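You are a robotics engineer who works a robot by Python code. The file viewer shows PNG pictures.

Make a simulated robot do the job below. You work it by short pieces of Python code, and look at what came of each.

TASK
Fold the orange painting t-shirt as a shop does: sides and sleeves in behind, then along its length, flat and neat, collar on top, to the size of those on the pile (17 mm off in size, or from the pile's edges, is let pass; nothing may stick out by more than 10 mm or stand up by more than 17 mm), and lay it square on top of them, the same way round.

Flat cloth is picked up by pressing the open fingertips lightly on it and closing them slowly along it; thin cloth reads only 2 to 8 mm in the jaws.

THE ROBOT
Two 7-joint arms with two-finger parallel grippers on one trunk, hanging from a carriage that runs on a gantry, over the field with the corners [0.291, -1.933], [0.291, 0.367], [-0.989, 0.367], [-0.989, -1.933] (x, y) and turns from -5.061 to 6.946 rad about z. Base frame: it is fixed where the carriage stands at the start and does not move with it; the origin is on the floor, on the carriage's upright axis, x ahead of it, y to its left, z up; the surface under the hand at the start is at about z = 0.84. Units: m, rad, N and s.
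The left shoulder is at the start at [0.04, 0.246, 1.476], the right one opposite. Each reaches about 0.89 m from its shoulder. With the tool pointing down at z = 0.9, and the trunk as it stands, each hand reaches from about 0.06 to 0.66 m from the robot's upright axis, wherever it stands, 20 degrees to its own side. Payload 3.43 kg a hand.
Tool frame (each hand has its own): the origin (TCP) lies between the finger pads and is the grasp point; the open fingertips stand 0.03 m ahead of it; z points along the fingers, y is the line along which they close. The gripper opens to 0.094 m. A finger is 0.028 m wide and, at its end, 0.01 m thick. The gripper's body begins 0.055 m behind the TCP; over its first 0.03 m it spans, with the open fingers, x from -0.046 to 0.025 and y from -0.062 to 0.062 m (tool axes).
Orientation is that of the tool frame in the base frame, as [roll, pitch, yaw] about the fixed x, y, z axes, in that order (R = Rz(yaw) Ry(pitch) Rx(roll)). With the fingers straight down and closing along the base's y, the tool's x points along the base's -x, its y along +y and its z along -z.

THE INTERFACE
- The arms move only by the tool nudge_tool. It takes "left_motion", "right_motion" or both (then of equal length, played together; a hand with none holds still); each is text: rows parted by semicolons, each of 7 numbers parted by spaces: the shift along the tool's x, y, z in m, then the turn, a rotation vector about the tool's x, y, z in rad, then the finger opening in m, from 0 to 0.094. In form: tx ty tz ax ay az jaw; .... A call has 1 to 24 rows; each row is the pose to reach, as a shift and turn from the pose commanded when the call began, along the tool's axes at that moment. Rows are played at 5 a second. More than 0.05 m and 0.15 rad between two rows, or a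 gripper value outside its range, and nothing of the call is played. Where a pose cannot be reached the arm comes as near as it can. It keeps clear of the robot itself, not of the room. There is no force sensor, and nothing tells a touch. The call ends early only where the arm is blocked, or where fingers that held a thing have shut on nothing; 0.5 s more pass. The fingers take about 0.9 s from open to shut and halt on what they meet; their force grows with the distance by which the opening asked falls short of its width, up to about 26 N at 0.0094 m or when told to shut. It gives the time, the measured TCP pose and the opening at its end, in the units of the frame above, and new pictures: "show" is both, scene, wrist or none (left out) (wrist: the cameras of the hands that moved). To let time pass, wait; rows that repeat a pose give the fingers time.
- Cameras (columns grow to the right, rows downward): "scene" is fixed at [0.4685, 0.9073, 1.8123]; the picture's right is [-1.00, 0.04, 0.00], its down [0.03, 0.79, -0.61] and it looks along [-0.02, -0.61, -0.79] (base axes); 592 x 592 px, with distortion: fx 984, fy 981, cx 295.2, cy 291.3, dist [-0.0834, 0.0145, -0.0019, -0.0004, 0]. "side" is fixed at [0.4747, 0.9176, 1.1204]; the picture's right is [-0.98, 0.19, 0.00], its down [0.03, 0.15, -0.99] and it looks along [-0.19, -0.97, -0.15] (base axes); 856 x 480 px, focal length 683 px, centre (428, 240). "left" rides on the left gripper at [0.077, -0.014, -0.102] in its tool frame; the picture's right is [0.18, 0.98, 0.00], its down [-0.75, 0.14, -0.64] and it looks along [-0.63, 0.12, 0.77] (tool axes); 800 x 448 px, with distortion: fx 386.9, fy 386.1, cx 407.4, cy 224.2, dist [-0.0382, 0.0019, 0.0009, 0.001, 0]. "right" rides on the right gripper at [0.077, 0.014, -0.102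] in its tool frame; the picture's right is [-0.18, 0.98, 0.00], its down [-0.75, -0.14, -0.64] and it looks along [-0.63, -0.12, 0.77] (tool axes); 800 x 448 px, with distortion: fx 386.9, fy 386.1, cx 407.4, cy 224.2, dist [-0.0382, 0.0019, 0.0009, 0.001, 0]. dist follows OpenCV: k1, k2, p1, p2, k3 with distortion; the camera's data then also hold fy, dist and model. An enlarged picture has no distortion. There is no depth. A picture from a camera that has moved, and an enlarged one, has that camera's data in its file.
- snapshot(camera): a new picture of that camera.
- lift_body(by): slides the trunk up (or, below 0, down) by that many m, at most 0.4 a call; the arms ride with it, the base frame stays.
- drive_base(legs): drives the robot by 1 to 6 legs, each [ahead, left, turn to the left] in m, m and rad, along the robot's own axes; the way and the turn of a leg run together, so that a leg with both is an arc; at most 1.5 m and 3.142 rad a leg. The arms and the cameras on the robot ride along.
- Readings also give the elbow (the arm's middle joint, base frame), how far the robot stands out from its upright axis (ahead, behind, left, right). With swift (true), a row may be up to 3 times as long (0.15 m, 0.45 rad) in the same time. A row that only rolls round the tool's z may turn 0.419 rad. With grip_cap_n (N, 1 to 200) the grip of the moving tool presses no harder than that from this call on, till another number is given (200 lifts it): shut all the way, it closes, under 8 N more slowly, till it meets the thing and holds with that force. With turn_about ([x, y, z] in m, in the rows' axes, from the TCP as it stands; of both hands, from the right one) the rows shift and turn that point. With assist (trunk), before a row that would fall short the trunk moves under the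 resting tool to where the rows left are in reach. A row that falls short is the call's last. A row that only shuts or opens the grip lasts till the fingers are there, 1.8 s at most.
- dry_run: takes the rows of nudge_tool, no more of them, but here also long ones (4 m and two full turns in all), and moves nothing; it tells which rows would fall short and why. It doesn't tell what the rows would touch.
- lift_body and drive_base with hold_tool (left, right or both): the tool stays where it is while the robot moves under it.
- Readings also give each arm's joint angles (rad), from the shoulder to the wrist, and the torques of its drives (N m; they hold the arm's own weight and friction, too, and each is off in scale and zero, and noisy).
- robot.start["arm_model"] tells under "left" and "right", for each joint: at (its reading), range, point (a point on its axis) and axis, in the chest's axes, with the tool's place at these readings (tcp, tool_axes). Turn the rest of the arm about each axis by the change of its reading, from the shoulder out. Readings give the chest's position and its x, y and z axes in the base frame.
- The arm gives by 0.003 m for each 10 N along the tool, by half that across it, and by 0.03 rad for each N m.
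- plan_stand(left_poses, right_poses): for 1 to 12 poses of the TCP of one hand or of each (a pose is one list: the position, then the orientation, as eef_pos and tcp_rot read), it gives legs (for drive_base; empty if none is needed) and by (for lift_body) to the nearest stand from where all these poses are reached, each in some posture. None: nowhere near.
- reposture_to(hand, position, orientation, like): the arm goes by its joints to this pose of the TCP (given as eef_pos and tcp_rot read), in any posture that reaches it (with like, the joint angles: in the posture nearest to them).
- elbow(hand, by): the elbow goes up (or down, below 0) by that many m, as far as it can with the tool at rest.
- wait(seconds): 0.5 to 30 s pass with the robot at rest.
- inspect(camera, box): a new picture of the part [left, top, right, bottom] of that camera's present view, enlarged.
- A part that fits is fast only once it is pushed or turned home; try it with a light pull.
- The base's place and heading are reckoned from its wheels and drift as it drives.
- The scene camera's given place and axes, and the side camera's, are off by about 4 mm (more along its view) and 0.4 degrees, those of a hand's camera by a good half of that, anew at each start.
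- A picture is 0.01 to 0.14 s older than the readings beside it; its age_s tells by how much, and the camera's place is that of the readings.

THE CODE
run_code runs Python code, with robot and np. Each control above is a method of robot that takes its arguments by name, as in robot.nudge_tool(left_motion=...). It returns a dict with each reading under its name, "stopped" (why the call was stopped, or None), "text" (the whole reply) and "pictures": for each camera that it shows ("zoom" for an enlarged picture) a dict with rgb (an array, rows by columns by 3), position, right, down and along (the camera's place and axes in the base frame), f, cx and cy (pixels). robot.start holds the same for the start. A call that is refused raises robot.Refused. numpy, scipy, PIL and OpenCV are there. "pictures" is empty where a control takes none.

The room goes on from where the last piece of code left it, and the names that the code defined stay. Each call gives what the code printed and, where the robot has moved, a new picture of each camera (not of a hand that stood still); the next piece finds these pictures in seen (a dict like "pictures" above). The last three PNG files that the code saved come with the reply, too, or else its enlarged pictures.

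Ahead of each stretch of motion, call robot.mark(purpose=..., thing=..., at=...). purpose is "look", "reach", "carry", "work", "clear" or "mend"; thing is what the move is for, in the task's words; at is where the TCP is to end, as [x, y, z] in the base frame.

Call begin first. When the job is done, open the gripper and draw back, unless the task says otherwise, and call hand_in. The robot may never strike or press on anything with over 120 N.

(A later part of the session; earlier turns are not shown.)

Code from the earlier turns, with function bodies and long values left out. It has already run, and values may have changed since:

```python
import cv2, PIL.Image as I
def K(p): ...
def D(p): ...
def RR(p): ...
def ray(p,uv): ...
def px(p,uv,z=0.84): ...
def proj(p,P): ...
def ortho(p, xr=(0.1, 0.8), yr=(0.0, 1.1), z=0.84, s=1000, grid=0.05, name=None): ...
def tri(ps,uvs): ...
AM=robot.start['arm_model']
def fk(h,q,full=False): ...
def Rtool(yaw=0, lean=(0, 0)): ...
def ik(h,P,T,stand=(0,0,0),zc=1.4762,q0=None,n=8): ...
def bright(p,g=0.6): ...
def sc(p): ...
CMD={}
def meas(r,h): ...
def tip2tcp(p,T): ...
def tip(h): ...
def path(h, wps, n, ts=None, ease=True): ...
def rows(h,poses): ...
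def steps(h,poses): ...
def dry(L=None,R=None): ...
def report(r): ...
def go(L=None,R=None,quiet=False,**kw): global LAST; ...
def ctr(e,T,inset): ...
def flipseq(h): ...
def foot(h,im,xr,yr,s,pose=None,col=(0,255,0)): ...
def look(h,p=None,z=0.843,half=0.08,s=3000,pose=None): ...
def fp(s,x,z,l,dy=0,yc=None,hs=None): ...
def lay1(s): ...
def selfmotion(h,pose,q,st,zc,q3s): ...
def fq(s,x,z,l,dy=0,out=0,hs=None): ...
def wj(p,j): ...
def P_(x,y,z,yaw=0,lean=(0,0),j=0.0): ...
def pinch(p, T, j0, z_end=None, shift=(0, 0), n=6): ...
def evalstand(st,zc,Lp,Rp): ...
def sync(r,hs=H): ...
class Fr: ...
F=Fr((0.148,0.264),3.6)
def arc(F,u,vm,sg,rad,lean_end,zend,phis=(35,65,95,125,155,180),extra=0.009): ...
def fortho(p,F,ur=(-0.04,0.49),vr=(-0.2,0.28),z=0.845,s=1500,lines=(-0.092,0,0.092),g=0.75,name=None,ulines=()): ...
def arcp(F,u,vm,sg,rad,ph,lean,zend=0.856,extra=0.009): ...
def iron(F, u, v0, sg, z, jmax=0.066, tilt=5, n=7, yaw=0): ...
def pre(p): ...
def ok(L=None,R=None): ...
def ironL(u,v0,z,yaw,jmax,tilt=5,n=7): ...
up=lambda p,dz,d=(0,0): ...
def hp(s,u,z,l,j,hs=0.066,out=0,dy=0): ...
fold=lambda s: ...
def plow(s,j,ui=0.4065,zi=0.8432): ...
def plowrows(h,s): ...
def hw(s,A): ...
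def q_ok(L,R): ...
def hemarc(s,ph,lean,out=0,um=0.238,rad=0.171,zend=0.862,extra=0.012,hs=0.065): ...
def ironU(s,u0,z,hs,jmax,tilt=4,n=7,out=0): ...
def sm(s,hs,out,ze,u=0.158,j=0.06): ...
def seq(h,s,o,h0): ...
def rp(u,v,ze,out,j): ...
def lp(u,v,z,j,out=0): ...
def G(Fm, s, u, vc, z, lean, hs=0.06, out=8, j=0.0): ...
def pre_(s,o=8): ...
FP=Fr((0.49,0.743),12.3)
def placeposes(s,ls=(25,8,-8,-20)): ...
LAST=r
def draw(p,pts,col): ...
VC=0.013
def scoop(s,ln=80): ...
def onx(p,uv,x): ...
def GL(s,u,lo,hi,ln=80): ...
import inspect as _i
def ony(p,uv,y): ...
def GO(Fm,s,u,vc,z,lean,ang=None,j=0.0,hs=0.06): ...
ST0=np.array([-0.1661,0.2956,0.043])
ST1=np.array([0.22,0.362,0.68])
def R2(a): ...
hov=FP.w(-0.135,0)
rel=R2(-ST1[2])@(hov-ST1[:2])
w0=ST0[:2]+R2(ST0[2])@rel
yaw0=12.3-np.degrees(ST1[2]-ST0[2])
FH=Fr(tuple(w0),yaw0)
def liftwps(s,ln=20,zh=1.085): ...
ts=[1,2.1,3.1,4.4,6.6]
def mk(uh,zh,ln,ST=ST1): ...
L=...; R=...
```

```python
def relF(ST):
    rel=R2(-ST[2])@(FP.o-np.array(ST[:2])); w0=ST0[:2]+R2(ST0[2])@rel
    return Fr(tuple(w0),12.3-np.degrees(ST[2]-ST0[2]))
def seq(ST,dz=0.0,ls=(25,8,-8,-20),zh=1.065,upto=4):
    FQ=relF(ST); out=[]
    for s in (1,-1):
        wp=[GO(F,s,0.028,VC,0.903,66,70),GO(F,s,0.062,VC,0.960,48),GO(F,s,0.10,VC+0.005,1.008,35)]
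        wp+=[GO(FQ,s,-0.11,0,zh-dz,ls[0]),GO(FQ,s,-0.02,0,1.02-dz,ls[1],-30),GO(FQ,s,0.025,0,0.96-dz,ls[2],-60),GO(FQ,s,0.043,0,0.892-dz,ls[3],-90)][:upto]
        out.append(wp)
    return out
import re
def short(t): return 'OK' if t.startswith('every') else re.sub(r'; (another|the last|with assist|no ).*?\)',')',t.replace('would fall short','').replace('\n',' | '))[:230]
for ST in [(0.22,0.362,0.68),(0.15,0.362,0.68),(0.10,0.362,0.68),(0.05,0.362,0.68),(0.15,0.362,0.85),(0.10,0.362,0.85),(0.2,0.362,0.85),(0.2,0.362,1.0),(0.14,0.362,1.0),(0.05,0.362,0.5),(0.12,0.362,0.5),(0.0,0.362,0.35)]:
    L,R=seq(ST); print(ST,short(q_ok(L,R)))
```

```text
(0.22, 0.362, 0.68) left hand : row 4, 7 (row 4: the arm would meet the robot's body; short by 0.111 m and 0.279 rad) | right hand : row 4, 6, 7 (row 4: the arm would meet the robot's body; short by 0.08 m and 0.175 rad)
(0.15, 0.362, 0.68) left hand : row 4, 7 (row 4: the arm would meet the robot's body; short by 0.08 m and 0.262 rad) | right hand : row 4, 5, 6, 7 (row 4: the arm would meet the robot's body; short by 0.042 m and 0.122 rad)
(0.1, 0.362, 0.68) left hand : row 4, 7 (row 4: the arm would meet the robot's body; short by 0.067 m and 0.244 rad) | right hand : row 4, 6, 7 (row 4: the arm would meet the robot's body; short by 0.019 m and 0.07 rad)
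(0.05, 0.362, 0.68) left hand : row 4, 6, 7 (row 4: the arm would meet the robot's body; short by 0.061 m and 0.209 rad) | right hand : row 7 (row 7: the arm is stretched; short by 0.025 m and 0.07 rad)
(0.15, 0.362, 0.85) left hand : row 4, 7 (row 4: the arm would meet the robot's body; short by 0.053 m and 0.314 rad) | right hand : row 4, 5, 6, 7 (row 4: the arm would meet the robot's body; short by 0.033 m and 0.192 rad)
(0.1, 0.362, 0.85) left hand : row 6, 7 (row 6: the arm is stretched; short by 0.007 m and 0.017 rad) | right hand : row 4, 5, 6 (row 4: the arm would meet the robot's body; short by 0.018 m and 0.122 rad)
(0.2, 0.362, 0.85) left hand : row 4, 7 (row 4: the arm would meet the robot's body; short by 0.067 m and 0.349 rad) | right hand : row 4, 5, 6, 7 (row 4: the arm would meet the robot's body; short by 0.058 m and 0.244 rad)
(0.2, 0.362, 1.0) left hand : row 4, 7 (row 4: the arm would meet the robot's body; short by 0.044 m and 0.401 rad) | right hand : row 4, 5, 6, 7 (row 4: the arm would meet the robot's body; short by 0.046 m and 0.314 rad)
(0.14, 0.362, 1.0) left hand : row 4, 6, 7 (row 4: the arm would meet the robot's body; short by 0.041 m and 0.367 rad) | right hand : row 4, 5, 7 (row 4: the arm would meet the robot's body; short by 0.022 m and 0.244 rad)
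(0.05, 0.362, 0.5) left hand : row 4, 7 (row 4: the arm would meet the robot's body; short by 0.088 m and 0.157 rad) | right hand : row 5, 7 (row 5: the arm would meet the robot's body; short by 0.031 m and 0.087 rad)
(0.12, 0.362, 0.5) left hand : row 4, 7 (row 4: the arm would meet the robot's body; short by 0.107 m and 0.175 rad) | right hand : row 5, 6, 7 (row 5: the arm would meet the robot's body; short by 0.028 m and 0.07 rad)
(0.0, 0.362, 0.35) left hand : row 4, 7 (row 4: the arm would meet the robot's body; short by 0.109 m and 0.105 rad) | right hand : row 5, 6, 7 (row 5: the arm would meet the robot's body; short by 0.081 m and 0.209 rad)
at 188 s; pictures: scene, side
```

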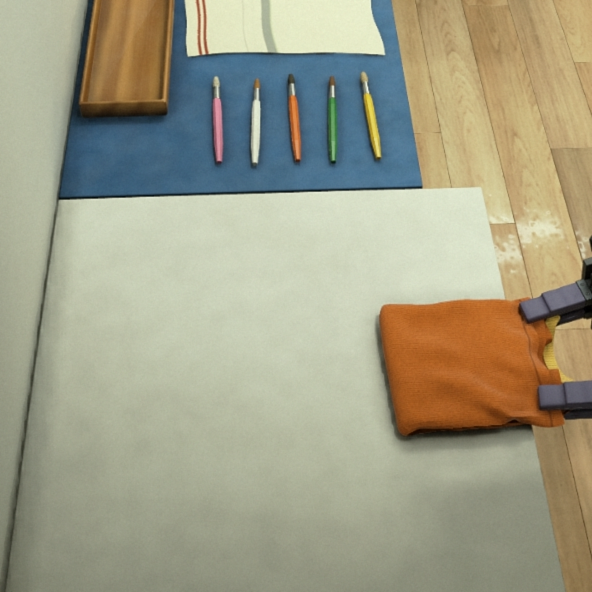

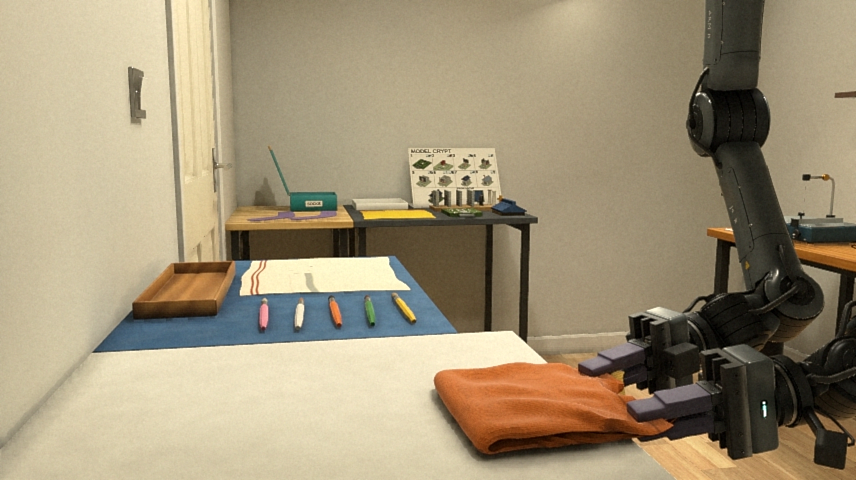

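```python
def mk(uh,zh,ln,ST=ST1,hs=0.06,n=20):
    hov=FP.w(uh,0); rel=R2(-ST[2])@(hov-ST[:2]); w0=ST0[:2]+R2(ST0[2])@rel; yaw0=12.3-np.degrees(ST[2]-ST0[2])
    FH=Fr(tuple(w0),yaw0); FM=Fr((0.245,0.345),-5.0)
    out=[]
    for s,h in ((1,'left'),(-1,'right')):
        wp=[GO(F,s,0.028,VC,0.903,66,70),GO(F,s,0.062,VC,0.960,48,hs=hs),GO(F,s,0.10,VC+0.005,1.008,35,hs=hs),GO(FM,s,0,0,min(zh,1.055),28,hs=hs),GO(FH,s,0,0,zh,ln,hs=hs)]
        out.append(path(h,wp,n,[1,2.1,3.1,4.4,6.4]))
    return out
for hs in (0.06,0.07,0.08,0.10):
    L,R=mk(-0.11,1.065,25,hs=hs); print(hs,q_ok(L,R))
L,R=mk(-0.11,1.065,25)
for h,ps in (('left',L),('right',R)):
    q=np.array(LAST[h+'_joint angles'])
    for i,(p_,T_,j_) in enumerate(ps):
        q,e1,e2,m,el=ik(h,tip2tcp(p_,T_),T_,ST0,1.477,q)
        if i%3==1: print(h,i+1,p_.round(3),q.round(2),round(e1,4),round(m,2),el.round(3))
print(AM['left']['range'],AM['right']['range'])
```

```text
0.06 right hand would fall short: row 16, 17, 18, 19, 20 (row 16: the arm would meet the robot's body; short by 0.007 m and 0.017 rad; another posture of the arm reaches the last pose; with assist the robot looks for a place from which the rows are in reach)
0.07 right hand would fall short: row 17, 18, 19, 20 (row 17: the arm would meet the robot's body; short by 0.027 m and 0.052 rad; another posture of the arm reaches the last pose; with assist the robot looks for a place from which the rows are in reach)
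0.08 right hand would fall short: row 17, 18, 19, 20 (row 17: the arm would meet the robot's body; short by 0.024 m and 0.035 rad; another posture of the arm reaches the last pose; with assist the robot looks for a place from which the rows are in reach)
0.1 left hand would fall short: row 15, 20 (row 15: the arm would meet the robot's body; short by 0.02 m and 0.052 rad; another posture of the arm reaches the last pose; with assist the robot looks for a place from which the rows are in reach)
right hand would fall short: row 17, 18, 19, 20 (row 17: the arm would meet the robot's body; short by 0.022 m and 0.035 rad; the last pose is in reach with the trunk moved by -0.05 m; with assist the robot looks for a place from which the rows are in reach)
left 2 [0.167 0.338 0.87 ] [-0.31  0.1  -0.95  1.25  0.86  0.25 -1.23] 0.0 0.5 [-0.222  0.548  1.148]
left 5 [0.183 0.339 0.914] [-0.28  0.24 -1.02  1.62  0.86 -0.2  -1.33] 0.0 0.6 [-0.217  0.594  1.15 ]
left 8 [0.22  0.342 0.968] [-0.09  0.31 -1.07  1.9   0.88 -0.84 -1.38] 0.0 0.59 [-0.154  0.621  1.146]
left 11 [0.251 0.364 1.026] [ 0.09  0.45 -0.81  2.08 -0.19 -1.32 -0.53] 0.0 0.43 [-0.092  0.673  1.166]
left 14 [0.25  0.428 1.053] [-0.24 -0.11 -0.27  2.18  0.36 -1.48 -1.97] 0.0 0.29 [-0.187  0.495  1.144]
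left 17 [0.23  0.488 1.058] [-0.21 -0.19 -0.11  2.22  0.77 -1.67 -2.68] 0.0 0.22 [-0.172  0.476  1.145]
left 20 [0.204 0.54  1.06 ] [-0.19 -0.19  0.08  2.25  0.81 -1.84 -2.97] 0.0 0.04 [-0.166  0.481  1.144]
right 2 [0.163 0.218 0.872] [-0.35  0.28 -0.92  1.39  0.81  0.24 -1.17] 0.0 0.65 [-0.21  -0.023  1.159]
right 5 [0.179 0.219 0.919] [-0.31  0.45 -1.01  1.75  0.81 -0.22 -1.24] 0.0 0.65 [-0.19  -0.075  1.17 ]
right 8 [0.219 0.222 0.977] [-0.06  0.58 -1.09  2.04  0.72 -0.88 -1.14] 0.0 0.47 [-0.111 -0.112  1.179]
right 11 [0.245 0.244 1.037] [ 0.21  0.54 -0.84  2.13 -0.65 -1.36  0.07] 0.0 0.38 [-0.026 -0.098  1.185]
right 14 [0.228 0.31  1.064] [ 0.3   0.34 -1.07  2.09  0.06 -1.65 -0.34] 0.0 0.36 [-0.002 -0.032  1.167]
right 17 [0.19  0.375 1.069] [ 0.43  0.17 -1.27  1.98  0.01 -1.81  0.01] 0.0 0.19 [0.034 0.029 1.172]
right 20 [0.15  0.433 1.07 ] [ 0.47 -0.01 -1.39  1.84  0.01 -1.91  0.23] 0.0 0.1 [0.041 0.092 1.178]
[[-1.15192, 2.96706], [-0.40143, 2.56563], [-2.56563, 2.56563], [0.03491, 2.51327], [-1.46608, 1.46608], [-2.00713, 2.00713], [-3.00197, 3.00197]] [[-1.15192, 2.96706], [-0.40143, 2.56563], [-2.56563, 2.56563], [0.03491, 2.51327], [-1.46608, 1.46608], [-2.00713, 2.00713], [-3.00197, 3.00197]]
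at 188 s; pictures: scene, side
```

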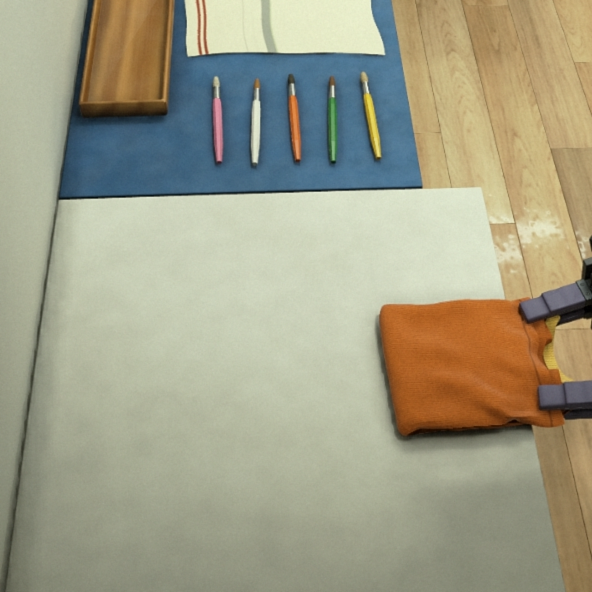

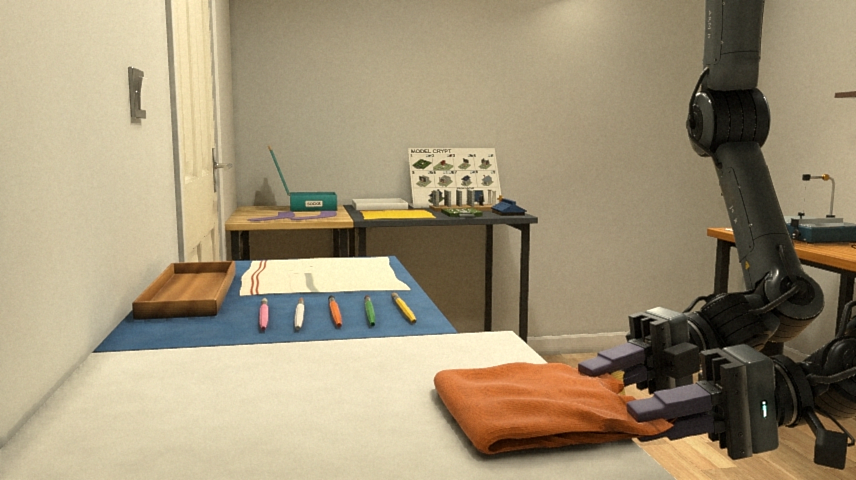

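```python
def seq(ST,dz=0.0,ls=(35,20,0,-20),zh=1.06,n=24):
    FQ=relF(ST); out=[]
    for s,h in ((1,'left'),(-1,'right')):
        wp=[GO(F,s,0.045,VC,0.935,58,62),GO(F,s,0.09,VC+0.005,1.0-dz*0.5,42)]
        wp+=[GO(FQ,s,-0.12,0,zh-dz,ls[0]),GO(FQ,s,-0.045,0,1.0-dz,ls[1],-25),GO(FQ,s,0.008,0,0.95-dz,ls[2],-60),GO(FQ,s,0.043,0,0.892-dz,ls[3],-90)]
        out.append(path(h,wp,n,[3,6,14,17,20,24],ease=False))
    return out
import time; t0=time.time()
for dz in (0.0,0.05):
  for ST in [(0.22,0.362,0.68),(0.15,0.362,0.68),(0.10,0.362,0.68),(0.15,0.362,0.85),(0.22,0.362,0.85),(0.2,0.362,1.0),(0.14,0.362,1.0),(0.12,0.362,0.5),(0.18,0.362,0.5)]:
    L,R=seq(ST,dz); print(dz,ST,short(q_ok(L,R)))
print(time.time()-t0)
```

```text
0.0 (0.22, 0.362, 0.68) left hand : row 24 (row 24: the arm can't take that pose from this posture; short by 0.014 m and 0.07 rad) | right hand : row 10, 11, 12, 13, 14, 15, 16, 17, 18, 19, 20, 21, 22, 23, 24 (row 10: the arm would meet the robot's body;
0.0 (0.15, 0.362, 0.68) left hand : row 24 (row 24: the arm is stretched; short by 0.013 m and 0.07 rad) | right hand : row 11, 12, 13, 14, 15, 16, 17, 18, 19, 20, 21, 22, 23, 24 (row 11: the arm would meet the robot's body; short by 0.031 m and 0.052 ra
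0.0 (0.1, 0.362, 0.68) left hand : row 22, 23, 24 (row 22: the arm is stretched; short by 0.004 m and 0.017 rad) | right hand : row 12 (row 12: the arm would meet the robot's body; short by 0.02 m and 0.052 rad)
0.0 (0.15, 0.362, 0.85) left hand : row 23, 24 (row 23: the arm is stretched; short by 0.017 m and 0.087 rad) | right hand : row 11, 12, 13, 14, 15, 16, 17, 18, 19, 20, 21, 22, 23, 24 (row 11: the arm would meet the robot's body; short by 0.022 m and 0.0
0.0 (0.22, 0.362, 0.85) left hand : row 24 (row 24: the arm is stretched; short by 0.005 m and 0.035 rad) | right hand : row 10, 11, 12, 13, 14, 15, 16, 17, 18, 19, 20, 21, 22, 23, 24 (row 10: the arm would meet the robot's body; short by 0.01 m and 0.01
0.0 (0.2, 0.362, 1.0) left hand : row 23, 24 (row 23: the arm is stretched; short by 0.014 m and 0.07 rad) | right hand : row 10, 11, 12, 13, 14, 15, 16, 17, 18, 19, 20, 21, 22, 23, 24 (row 10: the arm would meet the robot's body; short by 0.006 m and 
0.0 (0.14, 0.362, 1.0) left hand : row 21, 22, 23, 24 (row 21: joint 2 at its end (1 is at the shoulder); short by 0.006 m and 0.035 rad) | right hand : row 11, 12, 13, 14, 15, 16, 17, 18, 19, 20, 21, 22, 23, 24 (row 11: the arm would meet the robot's b
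0.0 (0.12, 0.362, 0.5) left hand : row 24 (row 24: the arm is stretched; short by 0.005 m and 0.035 rad) | right hand : row 12, 23, 24 (row 12: the arm would meet the robot's body; short by 0.021 m and 0.017 rad)
0.0 (0.18, 0.362, 0.5) left hand : row 24 (row 24: the arm can't take that pose from this posture; short by 0.013 m and 0.07 rad) | right hand : row 11, 24 (row 11: the arm would meet the robot's body; short by 0.033 m and 0.035 rad)
0.05 (0.22, 0.362, 0.68) left hand : row 24 (row 24: the arm is stretched; short by 0.003 m and 0.017 rad) | right hand : row 11, 12, 13, 14, 15, 16, 17, 18, 19, 20, 21, 22, 23, 24 (row 11: the arm would meet the robot's body; short by 0.016 m and 0.017 r
0.05 (0.15, 0.362, 0.68) left hand : row 23, 24 (row 23: the arm is stretched; short by 0.013 m and 0.07 rad) | right hand : row 12, 13, 14, 15, 16, 17, 18, 19, 20, 21, 24 (row 12: the arm would meet the robot's body; short by 0.024 m and 0.052 rad)
0.05 (0.1, 0.362, 0.68) left hand : row 22, 23, 24 (row 22: the arm is stretched; short by 0.017 m and 0.07 rad) | right hand : row 14, 23, 24 (row 14: the arm would meet the robot's body; short by 0.005 m and 0.052 rad)
0.05 (0.15, 0.362, 0.85) left hand : row 22, 23, 24 (row 22: the arm is stretched; short by 0.015 m and 0.07 rad) | right hand : row 12, 13, 14, 15, 16, 17, 18, 19 (row 12: the arm would meet the robot's body; short by 0.016 m and 0.07 rad)
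0.05 (0.22, 0.362, 0.85) left hand : row 23, 24 (row 23: the arm is stretched; short by 0.005 m and 0.017 rad) | right hand : row 11, 12, 13, 14, 15, 16, 17, 18, 19, 20, 21, 22 (row 11: the arm would meet the robot's body; short by 0.014 m and 0.035 rad)
0.05 (0.2, 0.362, 1.0) left hand : row 22, 23, 24 (row 22: the arm is stretched; short by 0.014 m and 0.07 rad) | right hand : row 11, 12, 13, 14, 15, 16, 17, 18, 19, 20, 21 (row 11: the arm would meet the robot's body; short by 0.006 m and 0.035 rad)
0.05 (0.14, 0.362, 1.0) left hand : row 21, 22, 23, 24 (row 21: the arm is stretched; short by 0.02 m and 0.087 rad) | right hand : row 12, 13, 14, 15, 16, 17, 18, 20 (row 12: the arm would meet the robot's body; short by 0.006 m and 0.07 rad)
0.05 (0.12, 0.362, 0.5) left hand : row 23, 24 (row 23: the arm is stretched; short by 0.005 m and 0.017 rad) | right hand : row 17, 22, 23, 24 (row 17: the arm would meet the robot's body; short by 0.009 m and 0.017 rad)
0.05 (0.18, 0.362, 0.5) right hand : row 11, 12, 13, 14, 15, 16, 17, 18, 19, 20, 21, 22, 23, 24 (row 11: the arm would meet the robot's body; short by 0.006 m and 0.0 rad)
7.691333293914795
at 188 s; pictures: scene, side
```

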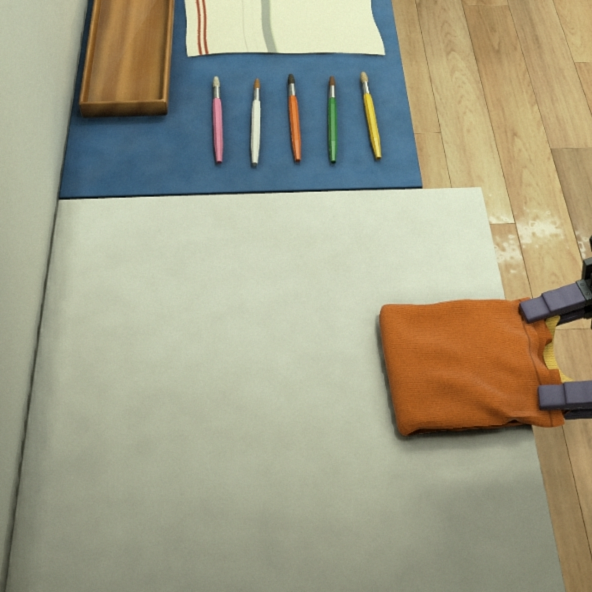

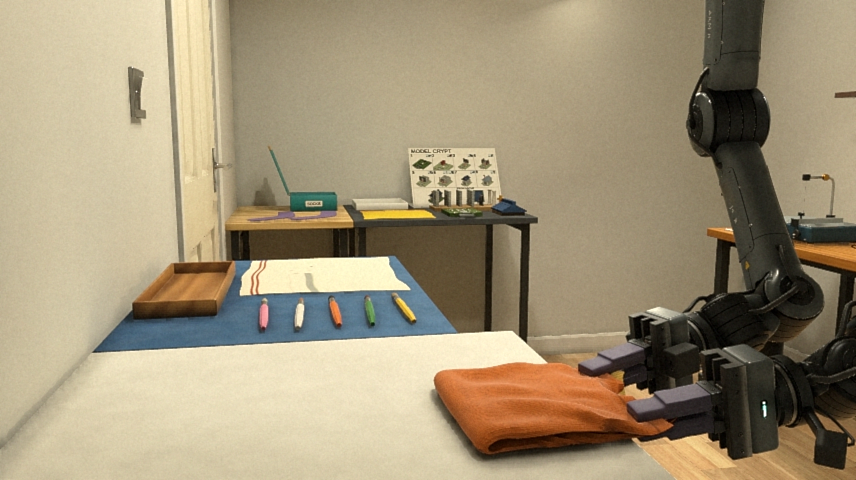

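```python
def seq(ST,dz=0.0,ls=(35,20,0,-20),zh=1.06,n=24,uh=-0.115):
    FQ=relF(ST); out=[]
    for s,h in ((1,'left'),(-1,'right')):
        wp=[GO(F,s,0.052,VC,0.945,54,60),GO(F,s,0.13,VC+0.04,1.005-dz*0.5,0.5*(ls[0]+35))]
        wp+=[GO(FQ,s,uh,0,zh-dz,ls[0]),GO(FQ,s,-0.045,0,1.0-dz,ls[1],-25),GO(FQ,s,0.008,0,0.95-dz,ls[2],-60),GO(FQ,s,0.043,0,0.892-dz,ls[3],-90)]
        out.append(path(h,wp,n,[3,6.5,14,17,20,24],ease=False))
    return out
def brief(t):
    if t.startswith('every'): return 'OK'
    o=[]
    for ln in t.split('\n'):
        m=re.match(r'(\w+) hand would fall short: row ([\d, ]+) \(row \d+: ([^;]+); short by ([\d.]+)',ln)
        if m:
            rr=[int(x) for x in m.group(2).split(',')]; o.append('%s %d-%d(%d) %s %s'%(m.group(1)[0],rr[0],rr[-1],len(rr),m.group(3).replace('the arm ','')[:14],m.group(4)))
    return ' | '.join(o)
t0=time.time()
for dz in (0.0,0.03,0.06):
  for x in (0.10,0.14,0.18):
    for hd in (0.3,0.45,0.6):
      for ls in ((35,20,3,-12),(15,8,-3,-12)):
        L,R=seq((x,0.362,hd),dz,ls); print(dz,x,hd,ls[0],brief(q_ok(L,R)))
print(time.time()-t0)
```

```text
0.0 0.1 0.3 35 r 17-24(6) would meet the 0.018
0.0 0.1 0.3 15 r 13-24(12) would meet the 0.018
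0.0 0.1 0.45 35 r 18-24(3) would meet the 0.02
0.0 0.1 0.45 15 r 16-24(9) would meet the 0.04
0.0 0.1 0.6 35 l 24-24(1) is stretched 0.011 | r 20-20(1) would meet the 0.018
0.0 0.1 0.6 15 l 24-24(1) is stretched 0.012 | r 13-24(9) would meet the 0.004
0.0 0.14 0.3 35 r 17-24(5) would meet the 0.019
0.0 0.14 0.3 15 r 13-24(12) would meet the 0.019
0.0 0.14 0.45 35 r 18-24(3) would meet the 0.004
0.0 0.14 0.45 15 r 16-24(9) would meet the 0.025
0.0 0.14 0.6 35 r 13-13(1) would meet the 0.009
0.0 0.14 0.6 15 r 13-24(10) would meet the 0.018
0.0 0.18 0.3 35 r 17-24(8) would meet the 0.029
0.0 0.18 0.3 15 r 13-24(12) would meet the 0.021
0.0 0.18 0.45 35 r 13-24(3) would meet the 0.009
0.0 0.18 0.45 15 l 20-20(1) would meet the 0.01 | r 13-24(8) would meet the 0.019
0.0 0.18 0.6 35 r 13-13(1) would meet the 0.022
0.0 0.18 0.6 15 r 12-24(11) would meet the 0.016
0.03 0.1 0.3 35 r 17-24(6) would meet the 0.018
0.03 0.1 0.3 15 r 13-24(12) would meet the 0.012
0.03 0.1 0.45 35 r 18-24(4) would meet the 0.01
0.03 0.1 0.45 15 r 16-24(9) would meet the 0.032
0.03 0.1 0.6 35 l 23-24(2) is stretched 0.006 | r 20-24(2) would meet the 0.023
0.03 0.1 0.6 15 l 23-24(2) is stretched 0.01 | r 24-24(1) is stretched 0.012
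0.03 0.14 0.3 35 r 17-24(6) would meet the 0.029
0.03 0.14 0.3 15 r 13-24(12) would meet the 0.011
0.03 0.14 0.45 35 r 18-24(3) would meet the 0.009
0.03 0.14 0.45 15 r 16-24(8) would meet the 0.025
0.03 0.14 0.6 35 r 20-20(1) would meet the 0.024
0.03 0.14 0.6 15 r 18-18(1) would meet the 0.014
0.03 0.18 0.3 35 r 17-24(6) would meet the 0.029
0.03 0.18 0.3 15 l 11-22(2) would meet the 0.047 | r 13-24(12) would meet the 0.013
0.03 0.18 0.45 35 r 18-24(3) would meet the 0.01
0.03 0.18 0.45 15 l 19-19(1) would meet the 0.012 | r 16-24(5) would meet the 0.025
0.03 0.18 0.6 35 r 20-20(1) would meet the 0.017
0.03 0.18 0.6 15 r 18-24(7) would meet the 0.007
0.06 0.1 0.3 35 r 17-24(7) would meet the 0.028
0.06 0.1 0.3 15 l 11-14(4) would meet the 0.046 | r 13-24(7) would meet the 0.025
0.06 0.1 0.45 35 l 24-24(1) is stretched 0.012 | r 18-24(5) would meet the 0.01
0.06 0.1 0.45 15 l 11-24(10) would meet the 0.022 | r 16-24(5) would meet the 0.027
0.06 0.1 0.6 35 l 23-24(2) is stretched 0.016 | r 20-24(3) would meet the 0.023
0.06 0.1 0.6 15 l 11-24(11) would meet the 0.015 | r 23-24(2) is stretched 0.012
0.06 0.14 0.3 35 r 17-24(6) would meet the 0.029
0.06 0.14 0.3 15 l 10-10(1) would meet the 0.008 | r 13-24(12) would meet the 0.007
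0.06 0.14 0.45 35 r 18-24(4) would meet the 0.009
0.06 0.14 0.45 15 l 10-10(1) would meet the 0.01 | r 16-24(9) would meet the 0.019
0.06 0.14 0.6 35 l 24-24(1) is stretched 0.012 | r 20-24(2) would meet the 0.023
0.06 0.14 0.6 15 l 11-24(2) would meet the 0.025 | r 24-24(1) is stretched 0.013
0.06 0.18 0.3 35 r 16-24(6) would meet the 0.009
0.06 0.18 0.3 15 l 10-10(1) would meet the 0.009 | r 13-24(12) would meet the 0.009
0.06 0.18 0.45 35 r 18-24(4) would meet the 0.01
0.06 0.18 0.45 15 l 10-10(1) would meet the 0.018 | r 16-24(9) would meet the 0.016
0.06 0.18 0.6 35 r 20-20(1) would meet the 0.024
0.06 0.18 0.6 15 l 10-10(1) would meet the 0.008 | r 19-19(1) would meet the 0.017
21.109912633895874
at 188 s; pictures: scene, side
```

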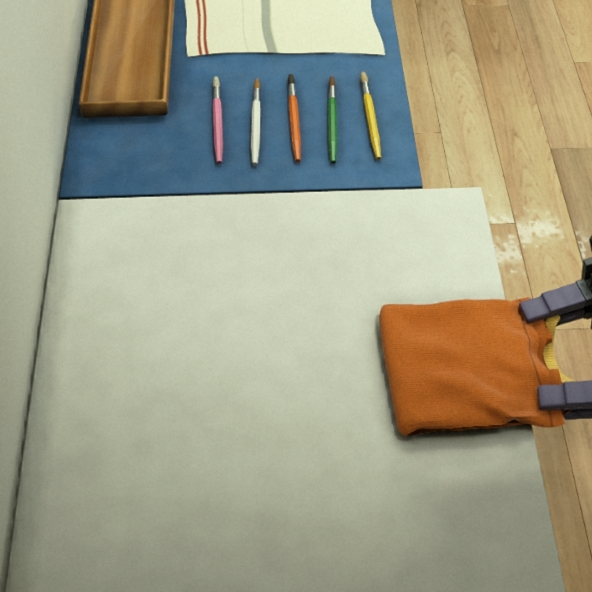

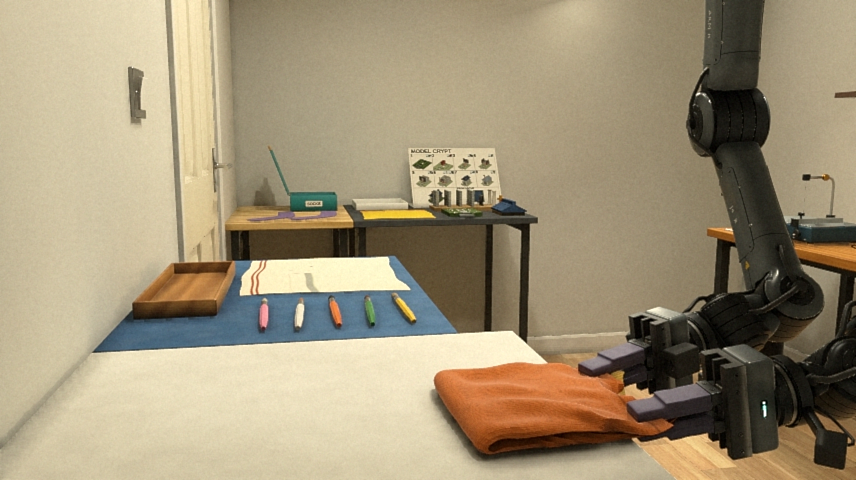

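```python
for dz,x,hd in ((0,0.14,0.3),(0,0.14,0.6),(0.03,0.18,0.6),(0,0.22,0.68),(0,0.15,0.85)):
    L,R=seq((x,0.362,hd),dz,(35,20,3,-12))
    print(dz,x,hd,'both',brief(q_ok(L,R)))
    print('   right only',brief(robot.dry_run(right_motion=rows('right',R))['text']))
    print('   left only',brief(robot.dry_run(left_motion=rows('left',L))['text']))
L,R=seq((0.14,0.362,0.6),0,(35,20,3,-12))
d=robot.dry_run(left_motion=rows('left',L),right_motion=rows('right',R)); print(d.keys())
for h,ps in (('right',R),('left',L)):
    q=np.array(LAST[h+'_joint angles'])
    for i,(p_,T_,j_) in enumerate(ps):
        q,e1,e2,m,el=ik(h,tip2tcp(p_,T_),T_,ST0,1.477,q)
        pts=fk(h,q,True)[2]
        if i>=9 and i%2==0: print(h,i+1,q.round(2),round(m,2),'elbow',pts[3].round(2),'w5',pts[4].round(2),'w6',pts[5].round(2))
```

```text
0 0.14 0.3 both r 17-24(5) would meet the 0.019
   right only r 17-24(5) would meet the 0.019
   left only OK
0 0.14 0.6 both r 13-13(1) would meet the 0.009
   right only r 13-13(1) would meet the 0.009
   left only OK
0.03 0.18 0.6 both r 20-20(1) would meet the 0.017
   right only r 20-20(1) would meet the 0.017
   left only OK
0 0.22 0.68 both r 12-12(1) would meet the 0.022
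   right only r 12-12(1) would meet the 0.022
   left only OK
0 0.15 0.85 both l 23-24(2) is stretched 0.005 | r 12-12(1) would meet the 0.015
   right only r 12-12(1) would meet the 0.015
   left only l 23-24(2) is stretched 0.005
dict_keys(['stopped', 'text', 'right hand would fall short', 'pictures'])
right 11 [ 0.55  0.24 -1.35  1.92 -0.22 -1.66  0.19] 0.35 elbow [ 0.22 -0.3  -0.28] w5 [ 0.27 -0.02 -0.25] w6 [ 0.27  0.06 -0.25]
right 13 [ 0.59  0.09 -1.44  1.83 -0.13 -1.79  0.26] 0.22 elbow [ 0.23 -0.25 -0.28] w5 [ 0.25  0.03 -0.25] w6 [ 0.25  0.11 -0.24]
right 15 [ 0.53  0.07 -1.35  1.79 -0.03 -1.77  0.14] 0.24 elbow [ 0.22 -0.24 -0.29] w5 [ 0.27  0.04 -0.25] w6 [ 0.27  0.11 -0.23]
right 17 [ 0.36  0.03 -1.02  1.62  0.03 -1.58 -0.22] 0.42 elbow [ 0.17 -0.23 -0.31] w5 [ 0.32  0.01 -0.28] w6 [ 0.36  0.08 -0.27]
right 19 [ 0.35 -0.12 -0.58  1.35 -0.7  -1.49  0.1 ] 0.28 elbow [ 0.18 -0.19 -0.3 ] w5 [ 0.42 -0.03 -0.3 ] w6 [ 0.44  0.05 -0.29]
right 21 [ 0.56 -0.15 -0.48  0.97 -1.02 -1.3   0.33] 0.25 elbow [ 0.24 -0.18 -0.27] w5 [ 0.49 -0.05 -0.31] w6 [ 0.5   0.02 -0.32]
right 23 [ 0.71 -0.19 -0.41  0.59 -0.91 -1.15  0.13] 0.21 elbow [ 0.28 -0.17 -0.23] w5 [ 0.52 -0.07 -0.33] w6 [ 0.54  0.   -0.36]
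left 11 [ 0.36  1.01 -0.91  2.18 -0.65 -0.81  0.06] 0.34 elbow [ 0.13  0.52 -0.18] w5 [ 0.31  0.3  -0.22] w6 [ 0.32  0.23 -0.26]
left 13 [ 0.33  1.15 -0.86  2.2  -0.65 -0.62 -0.01] 0.32 elbow [ 0.11  0.55 -0.15] w5 [ 0.3   0.34 -0.2 ] w6 [ 0.32  0.28 -0.24]
left 15 [ 0.63  1.13 -1.11  2.11 -0.76 -0.53  0.09] 0.4 elbow [ 0.15  0.54 -0.13] w5 [ 0.34  0.33 -0.19] w6 [ 0.35  0.28 -0.24]
left 17 [ 0.98  0.89 -1.44  1.78 -0.89 -0.41  0.23] 0.58 elbow [ 0.24  0.49 -0.13] w5 [ 0.43  0.29 -0.21] w6 [ 0.43  0.25 -0.28]
left 19 [ 1.18  0.63 -1.68  1.43 -0.99 -0.18  0.32] 0.48 elbow [ 0.31  0.42 -0.11] w5 [ 0.5   0.24 -0.23] w6 [ 0.5   0.22 -0.3 ]
left 21 [ 1.23  0.37 -1.82  1.02 -1.06  0.06  0.29] 0.4 elbow [ 0.35  0.34 -0.12] w5 [ 0.56  0.2  -0.25] w6 [ 0.55  0.19 -0.33]
left 23 [ 1.24  0.01 -2.3   0.49 -0.97  0.6   0.34] 0.26 elbow [ 0.35  0.23 -0.13] w5 [ 0.58  0.15 -0.29] w6 [ 0.6   0.18 -0.36]
at 188 s; pictures: scene, side
```

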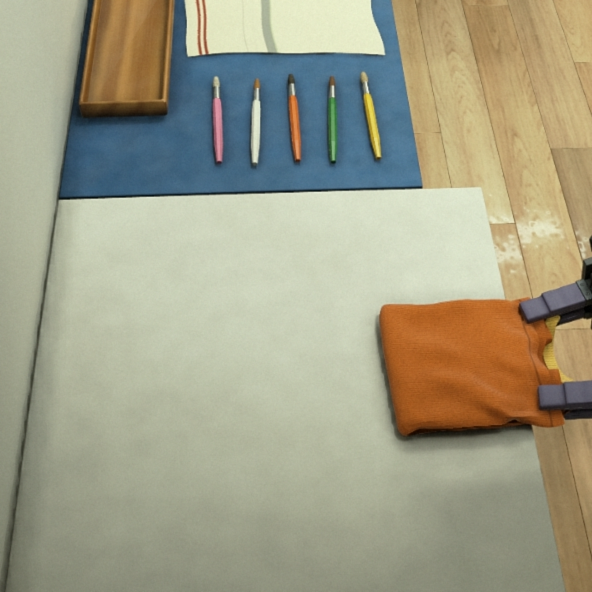

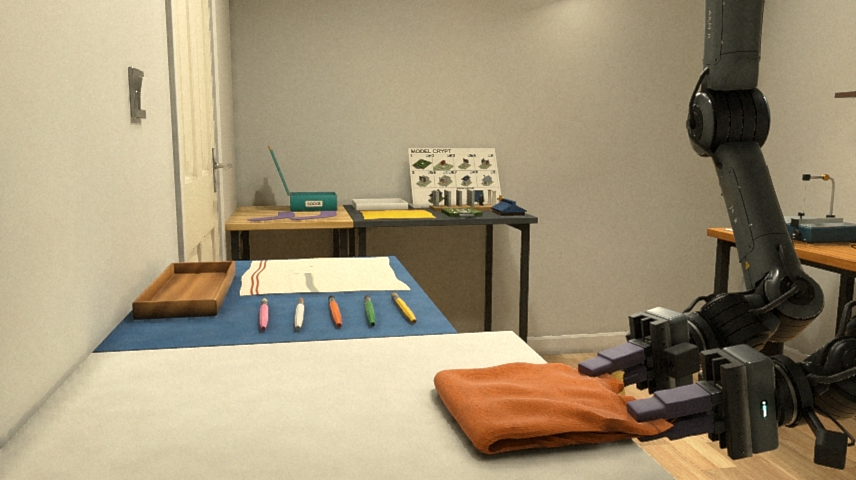

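```python
t0=time.time()
for ST in ((0.22,0.362,0.68),(0.19,0.362,0.68),(0.19,0.362,0.76),(0.16,0.362,0.68)):
  for dz in (0.0,0.03,0.06):
    o=[]
    for l0 in (20,30,40):
        L,R=seq(ST,dz,(l0,0.55*l0,0,-15),uh=-0.11); o.append('%d: %s'%(l0,brief(q_ok(L,R))))
    print(ST,dz,o)
print(time.time()-t0)
```

```text
(0.22, 0.362, 0.68) 0.0 ['20: r 12-24(9) would meet the 0.023', '30: r 12-24(6) would meet the 0.009', '40: r 12-24(6) would meet the 0.033']
(0.22, 0.362, 0.68) 0.03 ['20: l 10-10(1) would meet the 0.019 | r 20-20(1) would meet the 0.009', '30: r 20-20(1) would meet the 0.009', '40: r 12-12(1) would meet the 0.01']
(0.22, 0.362, 0.68) 0.06 ['20: r 21-21(1) would meet the 0.021', '30: r 20-20(1) would meet the 0.012', '40: r 13-13(1) would meet the 0.011']
(0.19, 0.362, 0.68) 0.0 ['20: r 12-24(9) would meet the 0.011', '30: r 13-13(1) would meet the 0.021', '40: r 12-24(6) would meet the 0.019']
(0.19, 0.362, 0.68) 0.03 ['20: l 10-10(1) would meet the 0.012 | r 20-20(1) would meet the 0.009', '30: r 20-20(1) would meet the 0.011', '40: r 13-13(1) would meet the 0.02']
(0.19, 0.362, 0.68) 0.06 ['20: l 24-24(1) is stretched 0.006 | r 21-21(1) would meet the 0.019', '30: l 24-24(1) is stretched 0.006 | r 20-20(1) would meet the 0.012', '40: l 24-24(1) is stretched 0.006 | r 14-14(1) would meet the 0.007']
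(0.19, 0.362, 0.76) 0.0 ['20: r 12-21(5) would meet the 0.012', '30: r 12-12(1) would meet the 0.017', '40: r 12-24(5) would meet the 0.024']
(0.19, 0.362, 0.76) 0.03 ['20: l 10-24(2) would meet the 0.008 | r 21-21(1) would meet the 0.011', '30: l 24-24(1) is stretched 0.006 | r 21-21(1) would meet the 0.017', '40: l 24-24(1) is stretched 0.006 | r 12-12(1) would meet the 0.006']
(0.19, 0.362, 0.76) 0.06 ['20: l 24-24(1) is stretched 0.017', '30: l 24-24(1) is stretched 0.017 | r 21-21(1) would meet the 0.02', '40: l 24-24(1) is stretched 0.017 | r 13-13(1) would meet the 0.009']
(0.16, 0.362, 0.68) 0.0 ['20: r 12-24(9) would meet the 0.003', '30: r 12-12(1) would meet the 0.005', '40: r 12-12(1) would meet the 0.013']
(0.16, 0.362, 0.68) 0.03 ['20: l 10-24(2) would meet the 0.007 | r 20-20(1) would meet the 0.021', '30: l 24-24(1) is stretched 0.009 | r 20-20(1) would meet the 0.012', '40: l 24-24(1) is stretched 0.009 | r 13-13(1) would meet the 0.009']
(0.16, 0.362, 0.68) 0.06 ['20: l 23-24(2) is stretched 0.006', '30: l 23-24(2) is stretched 0.006 | r 20-20(1) would meet the 0.012', '40: l 23-24(2) is stretched 0.006 | r 14-14(1) would meet the 0.006']
12.838712453842163
at 188 s; pictures: scene, side
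```

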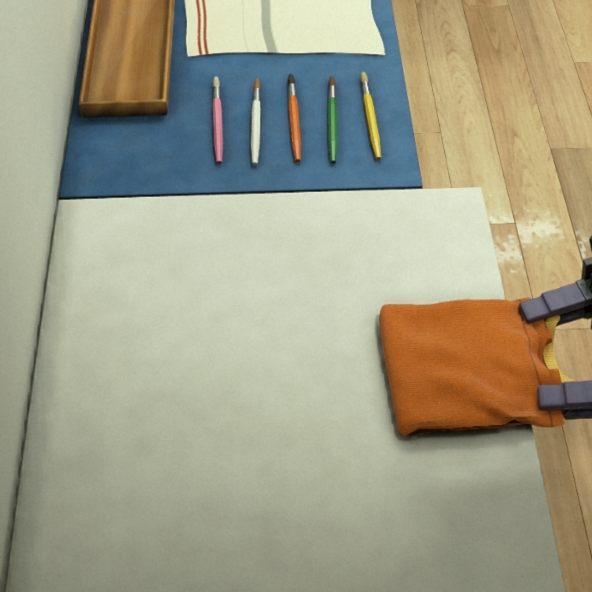

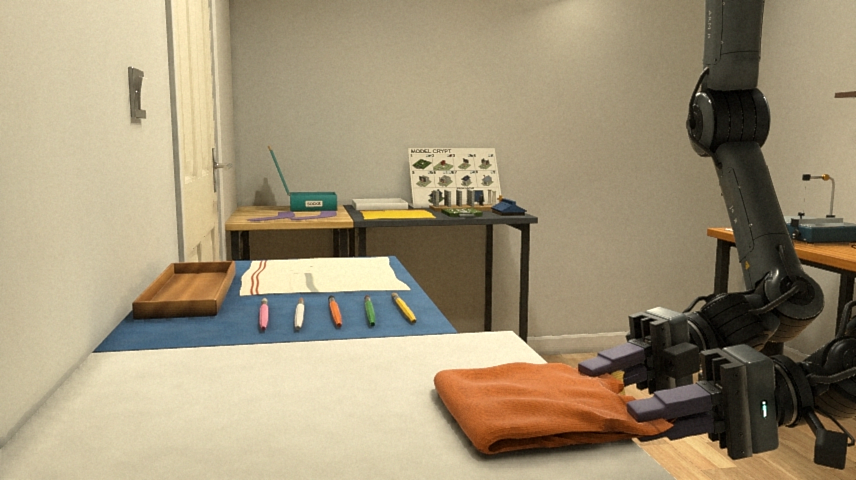

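```python
q=np.array(LAST['right_joint angles']); print(q)
pose=(tip('right'),CMD['right'][1],0)
selfmotion('right',pose,q,ST0,1.477,np.arange(-1.35,-2.4,-0.2))
print('other way'); selfmotion('right',pose,q,ST0,1.477,np.arange(-1.35,0.2,0.25))
L,R=seq((0.22,0.362,0.68),0.03,(30,16,0,-15),uh=-0.11)
qq=q.copy()
for i,(p_,T_,j_) in enumerate(R):
    qq,e1,e2,m,el=ik('right',tip2tcp(p_,T_),T_,ST0,1.477,qq)
    if i in (6,13,19,23):
        print('row',i+1,p_.round(3),qq.round(2))
        selfmotion('right',R[i],qq,ST0,1.477,qq[2]+np.arange(0,-1.3,-0.2))
```

```text
[-0.108  0.222 -1.354  0.956  1.234  0.197 -0.771]
   [-0.11  0.22 -1.35  0.96  1.23  0.19 -0.78] 0.0 [-0.14  0.01  1.14]
   [-0.03  0.22 -1.55  0.9   1.34  0.04 -0.68] 0.0 [-0.12  0.01  1.14]
   [ 0.05  0.21 -1.75  0.85  1.43 -0.12 -0.6 ] 0.0 [-0.1   0.01  1.14]
   [ 0.12  0.19 -1.95  0.8   1.5  -0.29 -0.53] 0.0 [-0.08  0.02  1.14]
   [ 0.19  0.16 -2.15  0.75  1.56 -0.48 -0.47] 0.0 [-0.07  0.03  1.14]
   [ 0.24  0.12 -2.35  0.7   1.61 -0.66 -0.41] 0.0 [-0.06  0.04  1.14]
other way
   [-0.11  0.22 -1.35  0.96  1.23  0.19 -0.78] 0.0 [-0.14  0.01  1.14]
   [-0.22  0.2  -1.1   1.04  1.05  0.36 -0.92] 0.0 [-0.17  0.01  1.14]
   [-0.33  0.16 -0.85  1.12  0.83  0.5  -1.11] 0.0 [-0.2   0.02  1.15]
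   [-0.43  0.08 -0.6   1.18  0.54  0.6  -1.33] 0.0 [-0.23  0.04  1.16]
   [-0.5  -0.02 -0.35  1.22  0.21  0.66 -1.58] 0.0 [-0.25  0.06  1.17]
   [-0.53 -0.15 -0.1   1.23 -0.15  0.66 -1.84] 0.0 [-0.26  0.1   1.17]
   [-0.51 -0.27  0.15  1.19 -0.48  0.62 -2.09] 0.0 [-0.25  0.13  1.18]
row 7 [0.273 0.274 0.999] [ 0.38  0.52 -1.06  1.95 -0.42 -1.25 -0.01]
   [ 0.38  0.52 -1.06  1.95 -0.42 -1.25 -0.01] 0.0 [ 0.02 -0.09  1.2 ]
   [ 0.61  0.56 -1.26  1.93 -0.68 -1.19  0.41] 0.0 [ 0.07 -0.09  1.23]
   [ 0.8   0.55 -1.46  1.92 -0.78 -1.13  0.69] 0.0 [ 0.11 -0.09  1.27]
   [ 0.99  0.53 -1.66  1.92 -0.82 -1.07  0.9 ] 0.0 [ 0.15 -0.08  1.3 ]
   [ 1.16  0.47 -1.86  1.92 -0.82 -1.01  1.09] 0.0 [ 0.18 -0.06  1.34]
   [ 1.33  0.38 -2.06  1.92 -0.79 -0.94  1.28] 0.0 [ 0.2  -0.03  1.39]
   [ 1.49  0.25 -2.26  1.92 -0.73 -0.86  1.47] 0.0 [0.22 0.01 1.43]
row 14 [0.15  0.433 1.035] [ 0.51 -0.   -1.49  1.75 -0.11 -1.85  0.42]
   [ 0.51 -0.   -1.49  1.75 -0.11 -1.85  0.42] 0.0 [0.05 0.09 1.18]
   [ 0.64 -0.01 -1.69  1.74  0.41 -1.86  0.11] 0.0 [0.08 0.1  1.2 ]
   [ 0.77 -0.09 -1.89  1.68  0.93 -1.92 -0.2 ] 0.0 [0.11 0.12 1.23]
   [ 0.91 -0.2  -2.09  1.59  1.39 -2.06 -0.44] 0.0 [0.13 0.16 1.26]
   [ 1.06 -0.34 -2.29  1.51  1.72 -2.26 -0.56] 0.0 [0.14 0.2  1.31]
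   [ 1.21 -0.49 -2.49  1.43  1.96 -2.5  -0.56] 0.0 [0.14 0.24 1.35]
   [ 1.33 -0.65 -2.69  1.37  2.16 -2.73 -0.5 ] 0.0 [0.12 0.28 1.39]
row 20 [0.265 0.381 0.923] [ 0.3  -0.14 -0.53  1.26 -0.86 -1.42  0.31]
   [ 0.3  -0.14 -0.53  1.26 -0.86 -1.42  0.31] 0.0 [0.01 0.12 1.17]
   [ 0.49 -0.06 -0.73  1.16 -1.2  -1.21  0.8 ] 0.0 [0.06 0.1  1.19]
   [ 0.61 -0.01 -0.93  1.14 -1.25 -1.03  1.01] 0.0 [0.09 0.09 1.21]
   [ 0.73  0.03 -1.13  1.14 -1.25 -0.86  1.16] 0.0 [0.12 0.08 1.23]
   [ 0.85  0.05 -1.33  1.16 -1.21 -0.7   1.29] 0.0 [0.14 0.08 1.26]
   [ 0.96  0.05 -1.53  1.18 -1.15 -0.54  1.42] 0.0 [0.16 0.08 1.28]
   [ 1.08  0.04 -1.73  1.21 -1.07 -0.39  1.55] 0.0 [0.18 0.08 1.31]
row 24 [0.298 0.366 0.862] [ 0.61 -0.18 -0.41  0.58 -0.93 -1.09  0.2 ]
   [ 0.61 -0.18 -0.41  0.58 -0.93 -1.09  0.2 ] 0.0 [0.09 0.13 1.22]
   [ 0.71 -0.16 -0.61  0.48 -1.03 -0.89  0.39] 0.0 [0.12 0.13 1.24]
   [ 0.79 -0.17 -0.81  0.4  -1.08 -0.7   0.52] 0.0 [0.13 0.14 1.26]
   [ 0.85 -0.18 -1.01  0.35 -1.1  -0.51  0.63] 0.0 [0.14 0.15 1.27]
   [ 0.9  -0.19 -1.21  0.33 -1.11 -0.33  0.75] 0.0 [0.14 0.16 1.28]
   [ 0.94 -0.2  -1.41  0.35 -1.1  -0.16  0.87] 0.0 [0.15 0.16 1.29]
   [ 0.97 -0.18 -1.61  0.41 -1.07  0.    1.01] 0.0 [0.15 0.16 1.29]
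at 188 s; pictures: none, as the robot has not moved
```

```python
FM=Fr((0.265,0.335),-3.0)
def lw(s): return [GO(F,s,0.028,VC,0.903,67,72),GO(F,s,0.060,VC,0.958,50),GO(F,s,0.098,VC+0.008,1.005,37),GO(FM,s,0,0,1.04,27)]
L=path('left',lw(1),14,[1,2.1,3.1,4.3]); R=path('right',lw(-1),14,[1,2.1,3.1,4.3])
if ok(L,R):
    robot.mark(purpose='carry',thing='orange painting t-shirt',at=[0.255,0.335,1.066])
    r=go(L,R,show='both'); S12=r['pictures']
    print(r['left_elbow'],r['right_elbow'])
    z1=robot.inspect(camera='side',box=[380,130,760,430]); p=z1['pictures']['zoom']
    I.fromarray(bright(p,0.75)['rgb']).save('a.png')
```

```text
left max step [0.028 0.109]
right max step [0.03  0.109]
every row is in reach
t 191.2 stopped None chest [-0.1658, 0.2966, 1.4767]
left tip [0.2705 0.3946 1.0352] err mm [-0.4 -0.2  0.5] rot err [-0.002 -0.001  0.002] jaw 0.0089 q [-0.141, 0.045, -0.442, 2.065, 0.265, -1.421, -1.531] tq [10.41, -4.86, -0.06, 9.47, -0.23, 0.34, 0.02]
right tip [0.2587 0.2753 1.0456] err mm [-0.5  0.1  0.3] rot err [-0.004 -0.001  0.004] jaw 0.0086 q [0.117, 0.321, -0.848, 2.065, 0.215, -1.515, -0.819] tq [9.83, 0.3, 3.57, 8.51, 0.33, 0.61, -0.24]
[-0.156, 0.545, 1.137] [-0.053, -0.03, 1.153]
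at 192 s; pictures: scene, right, left, side, a.png
```

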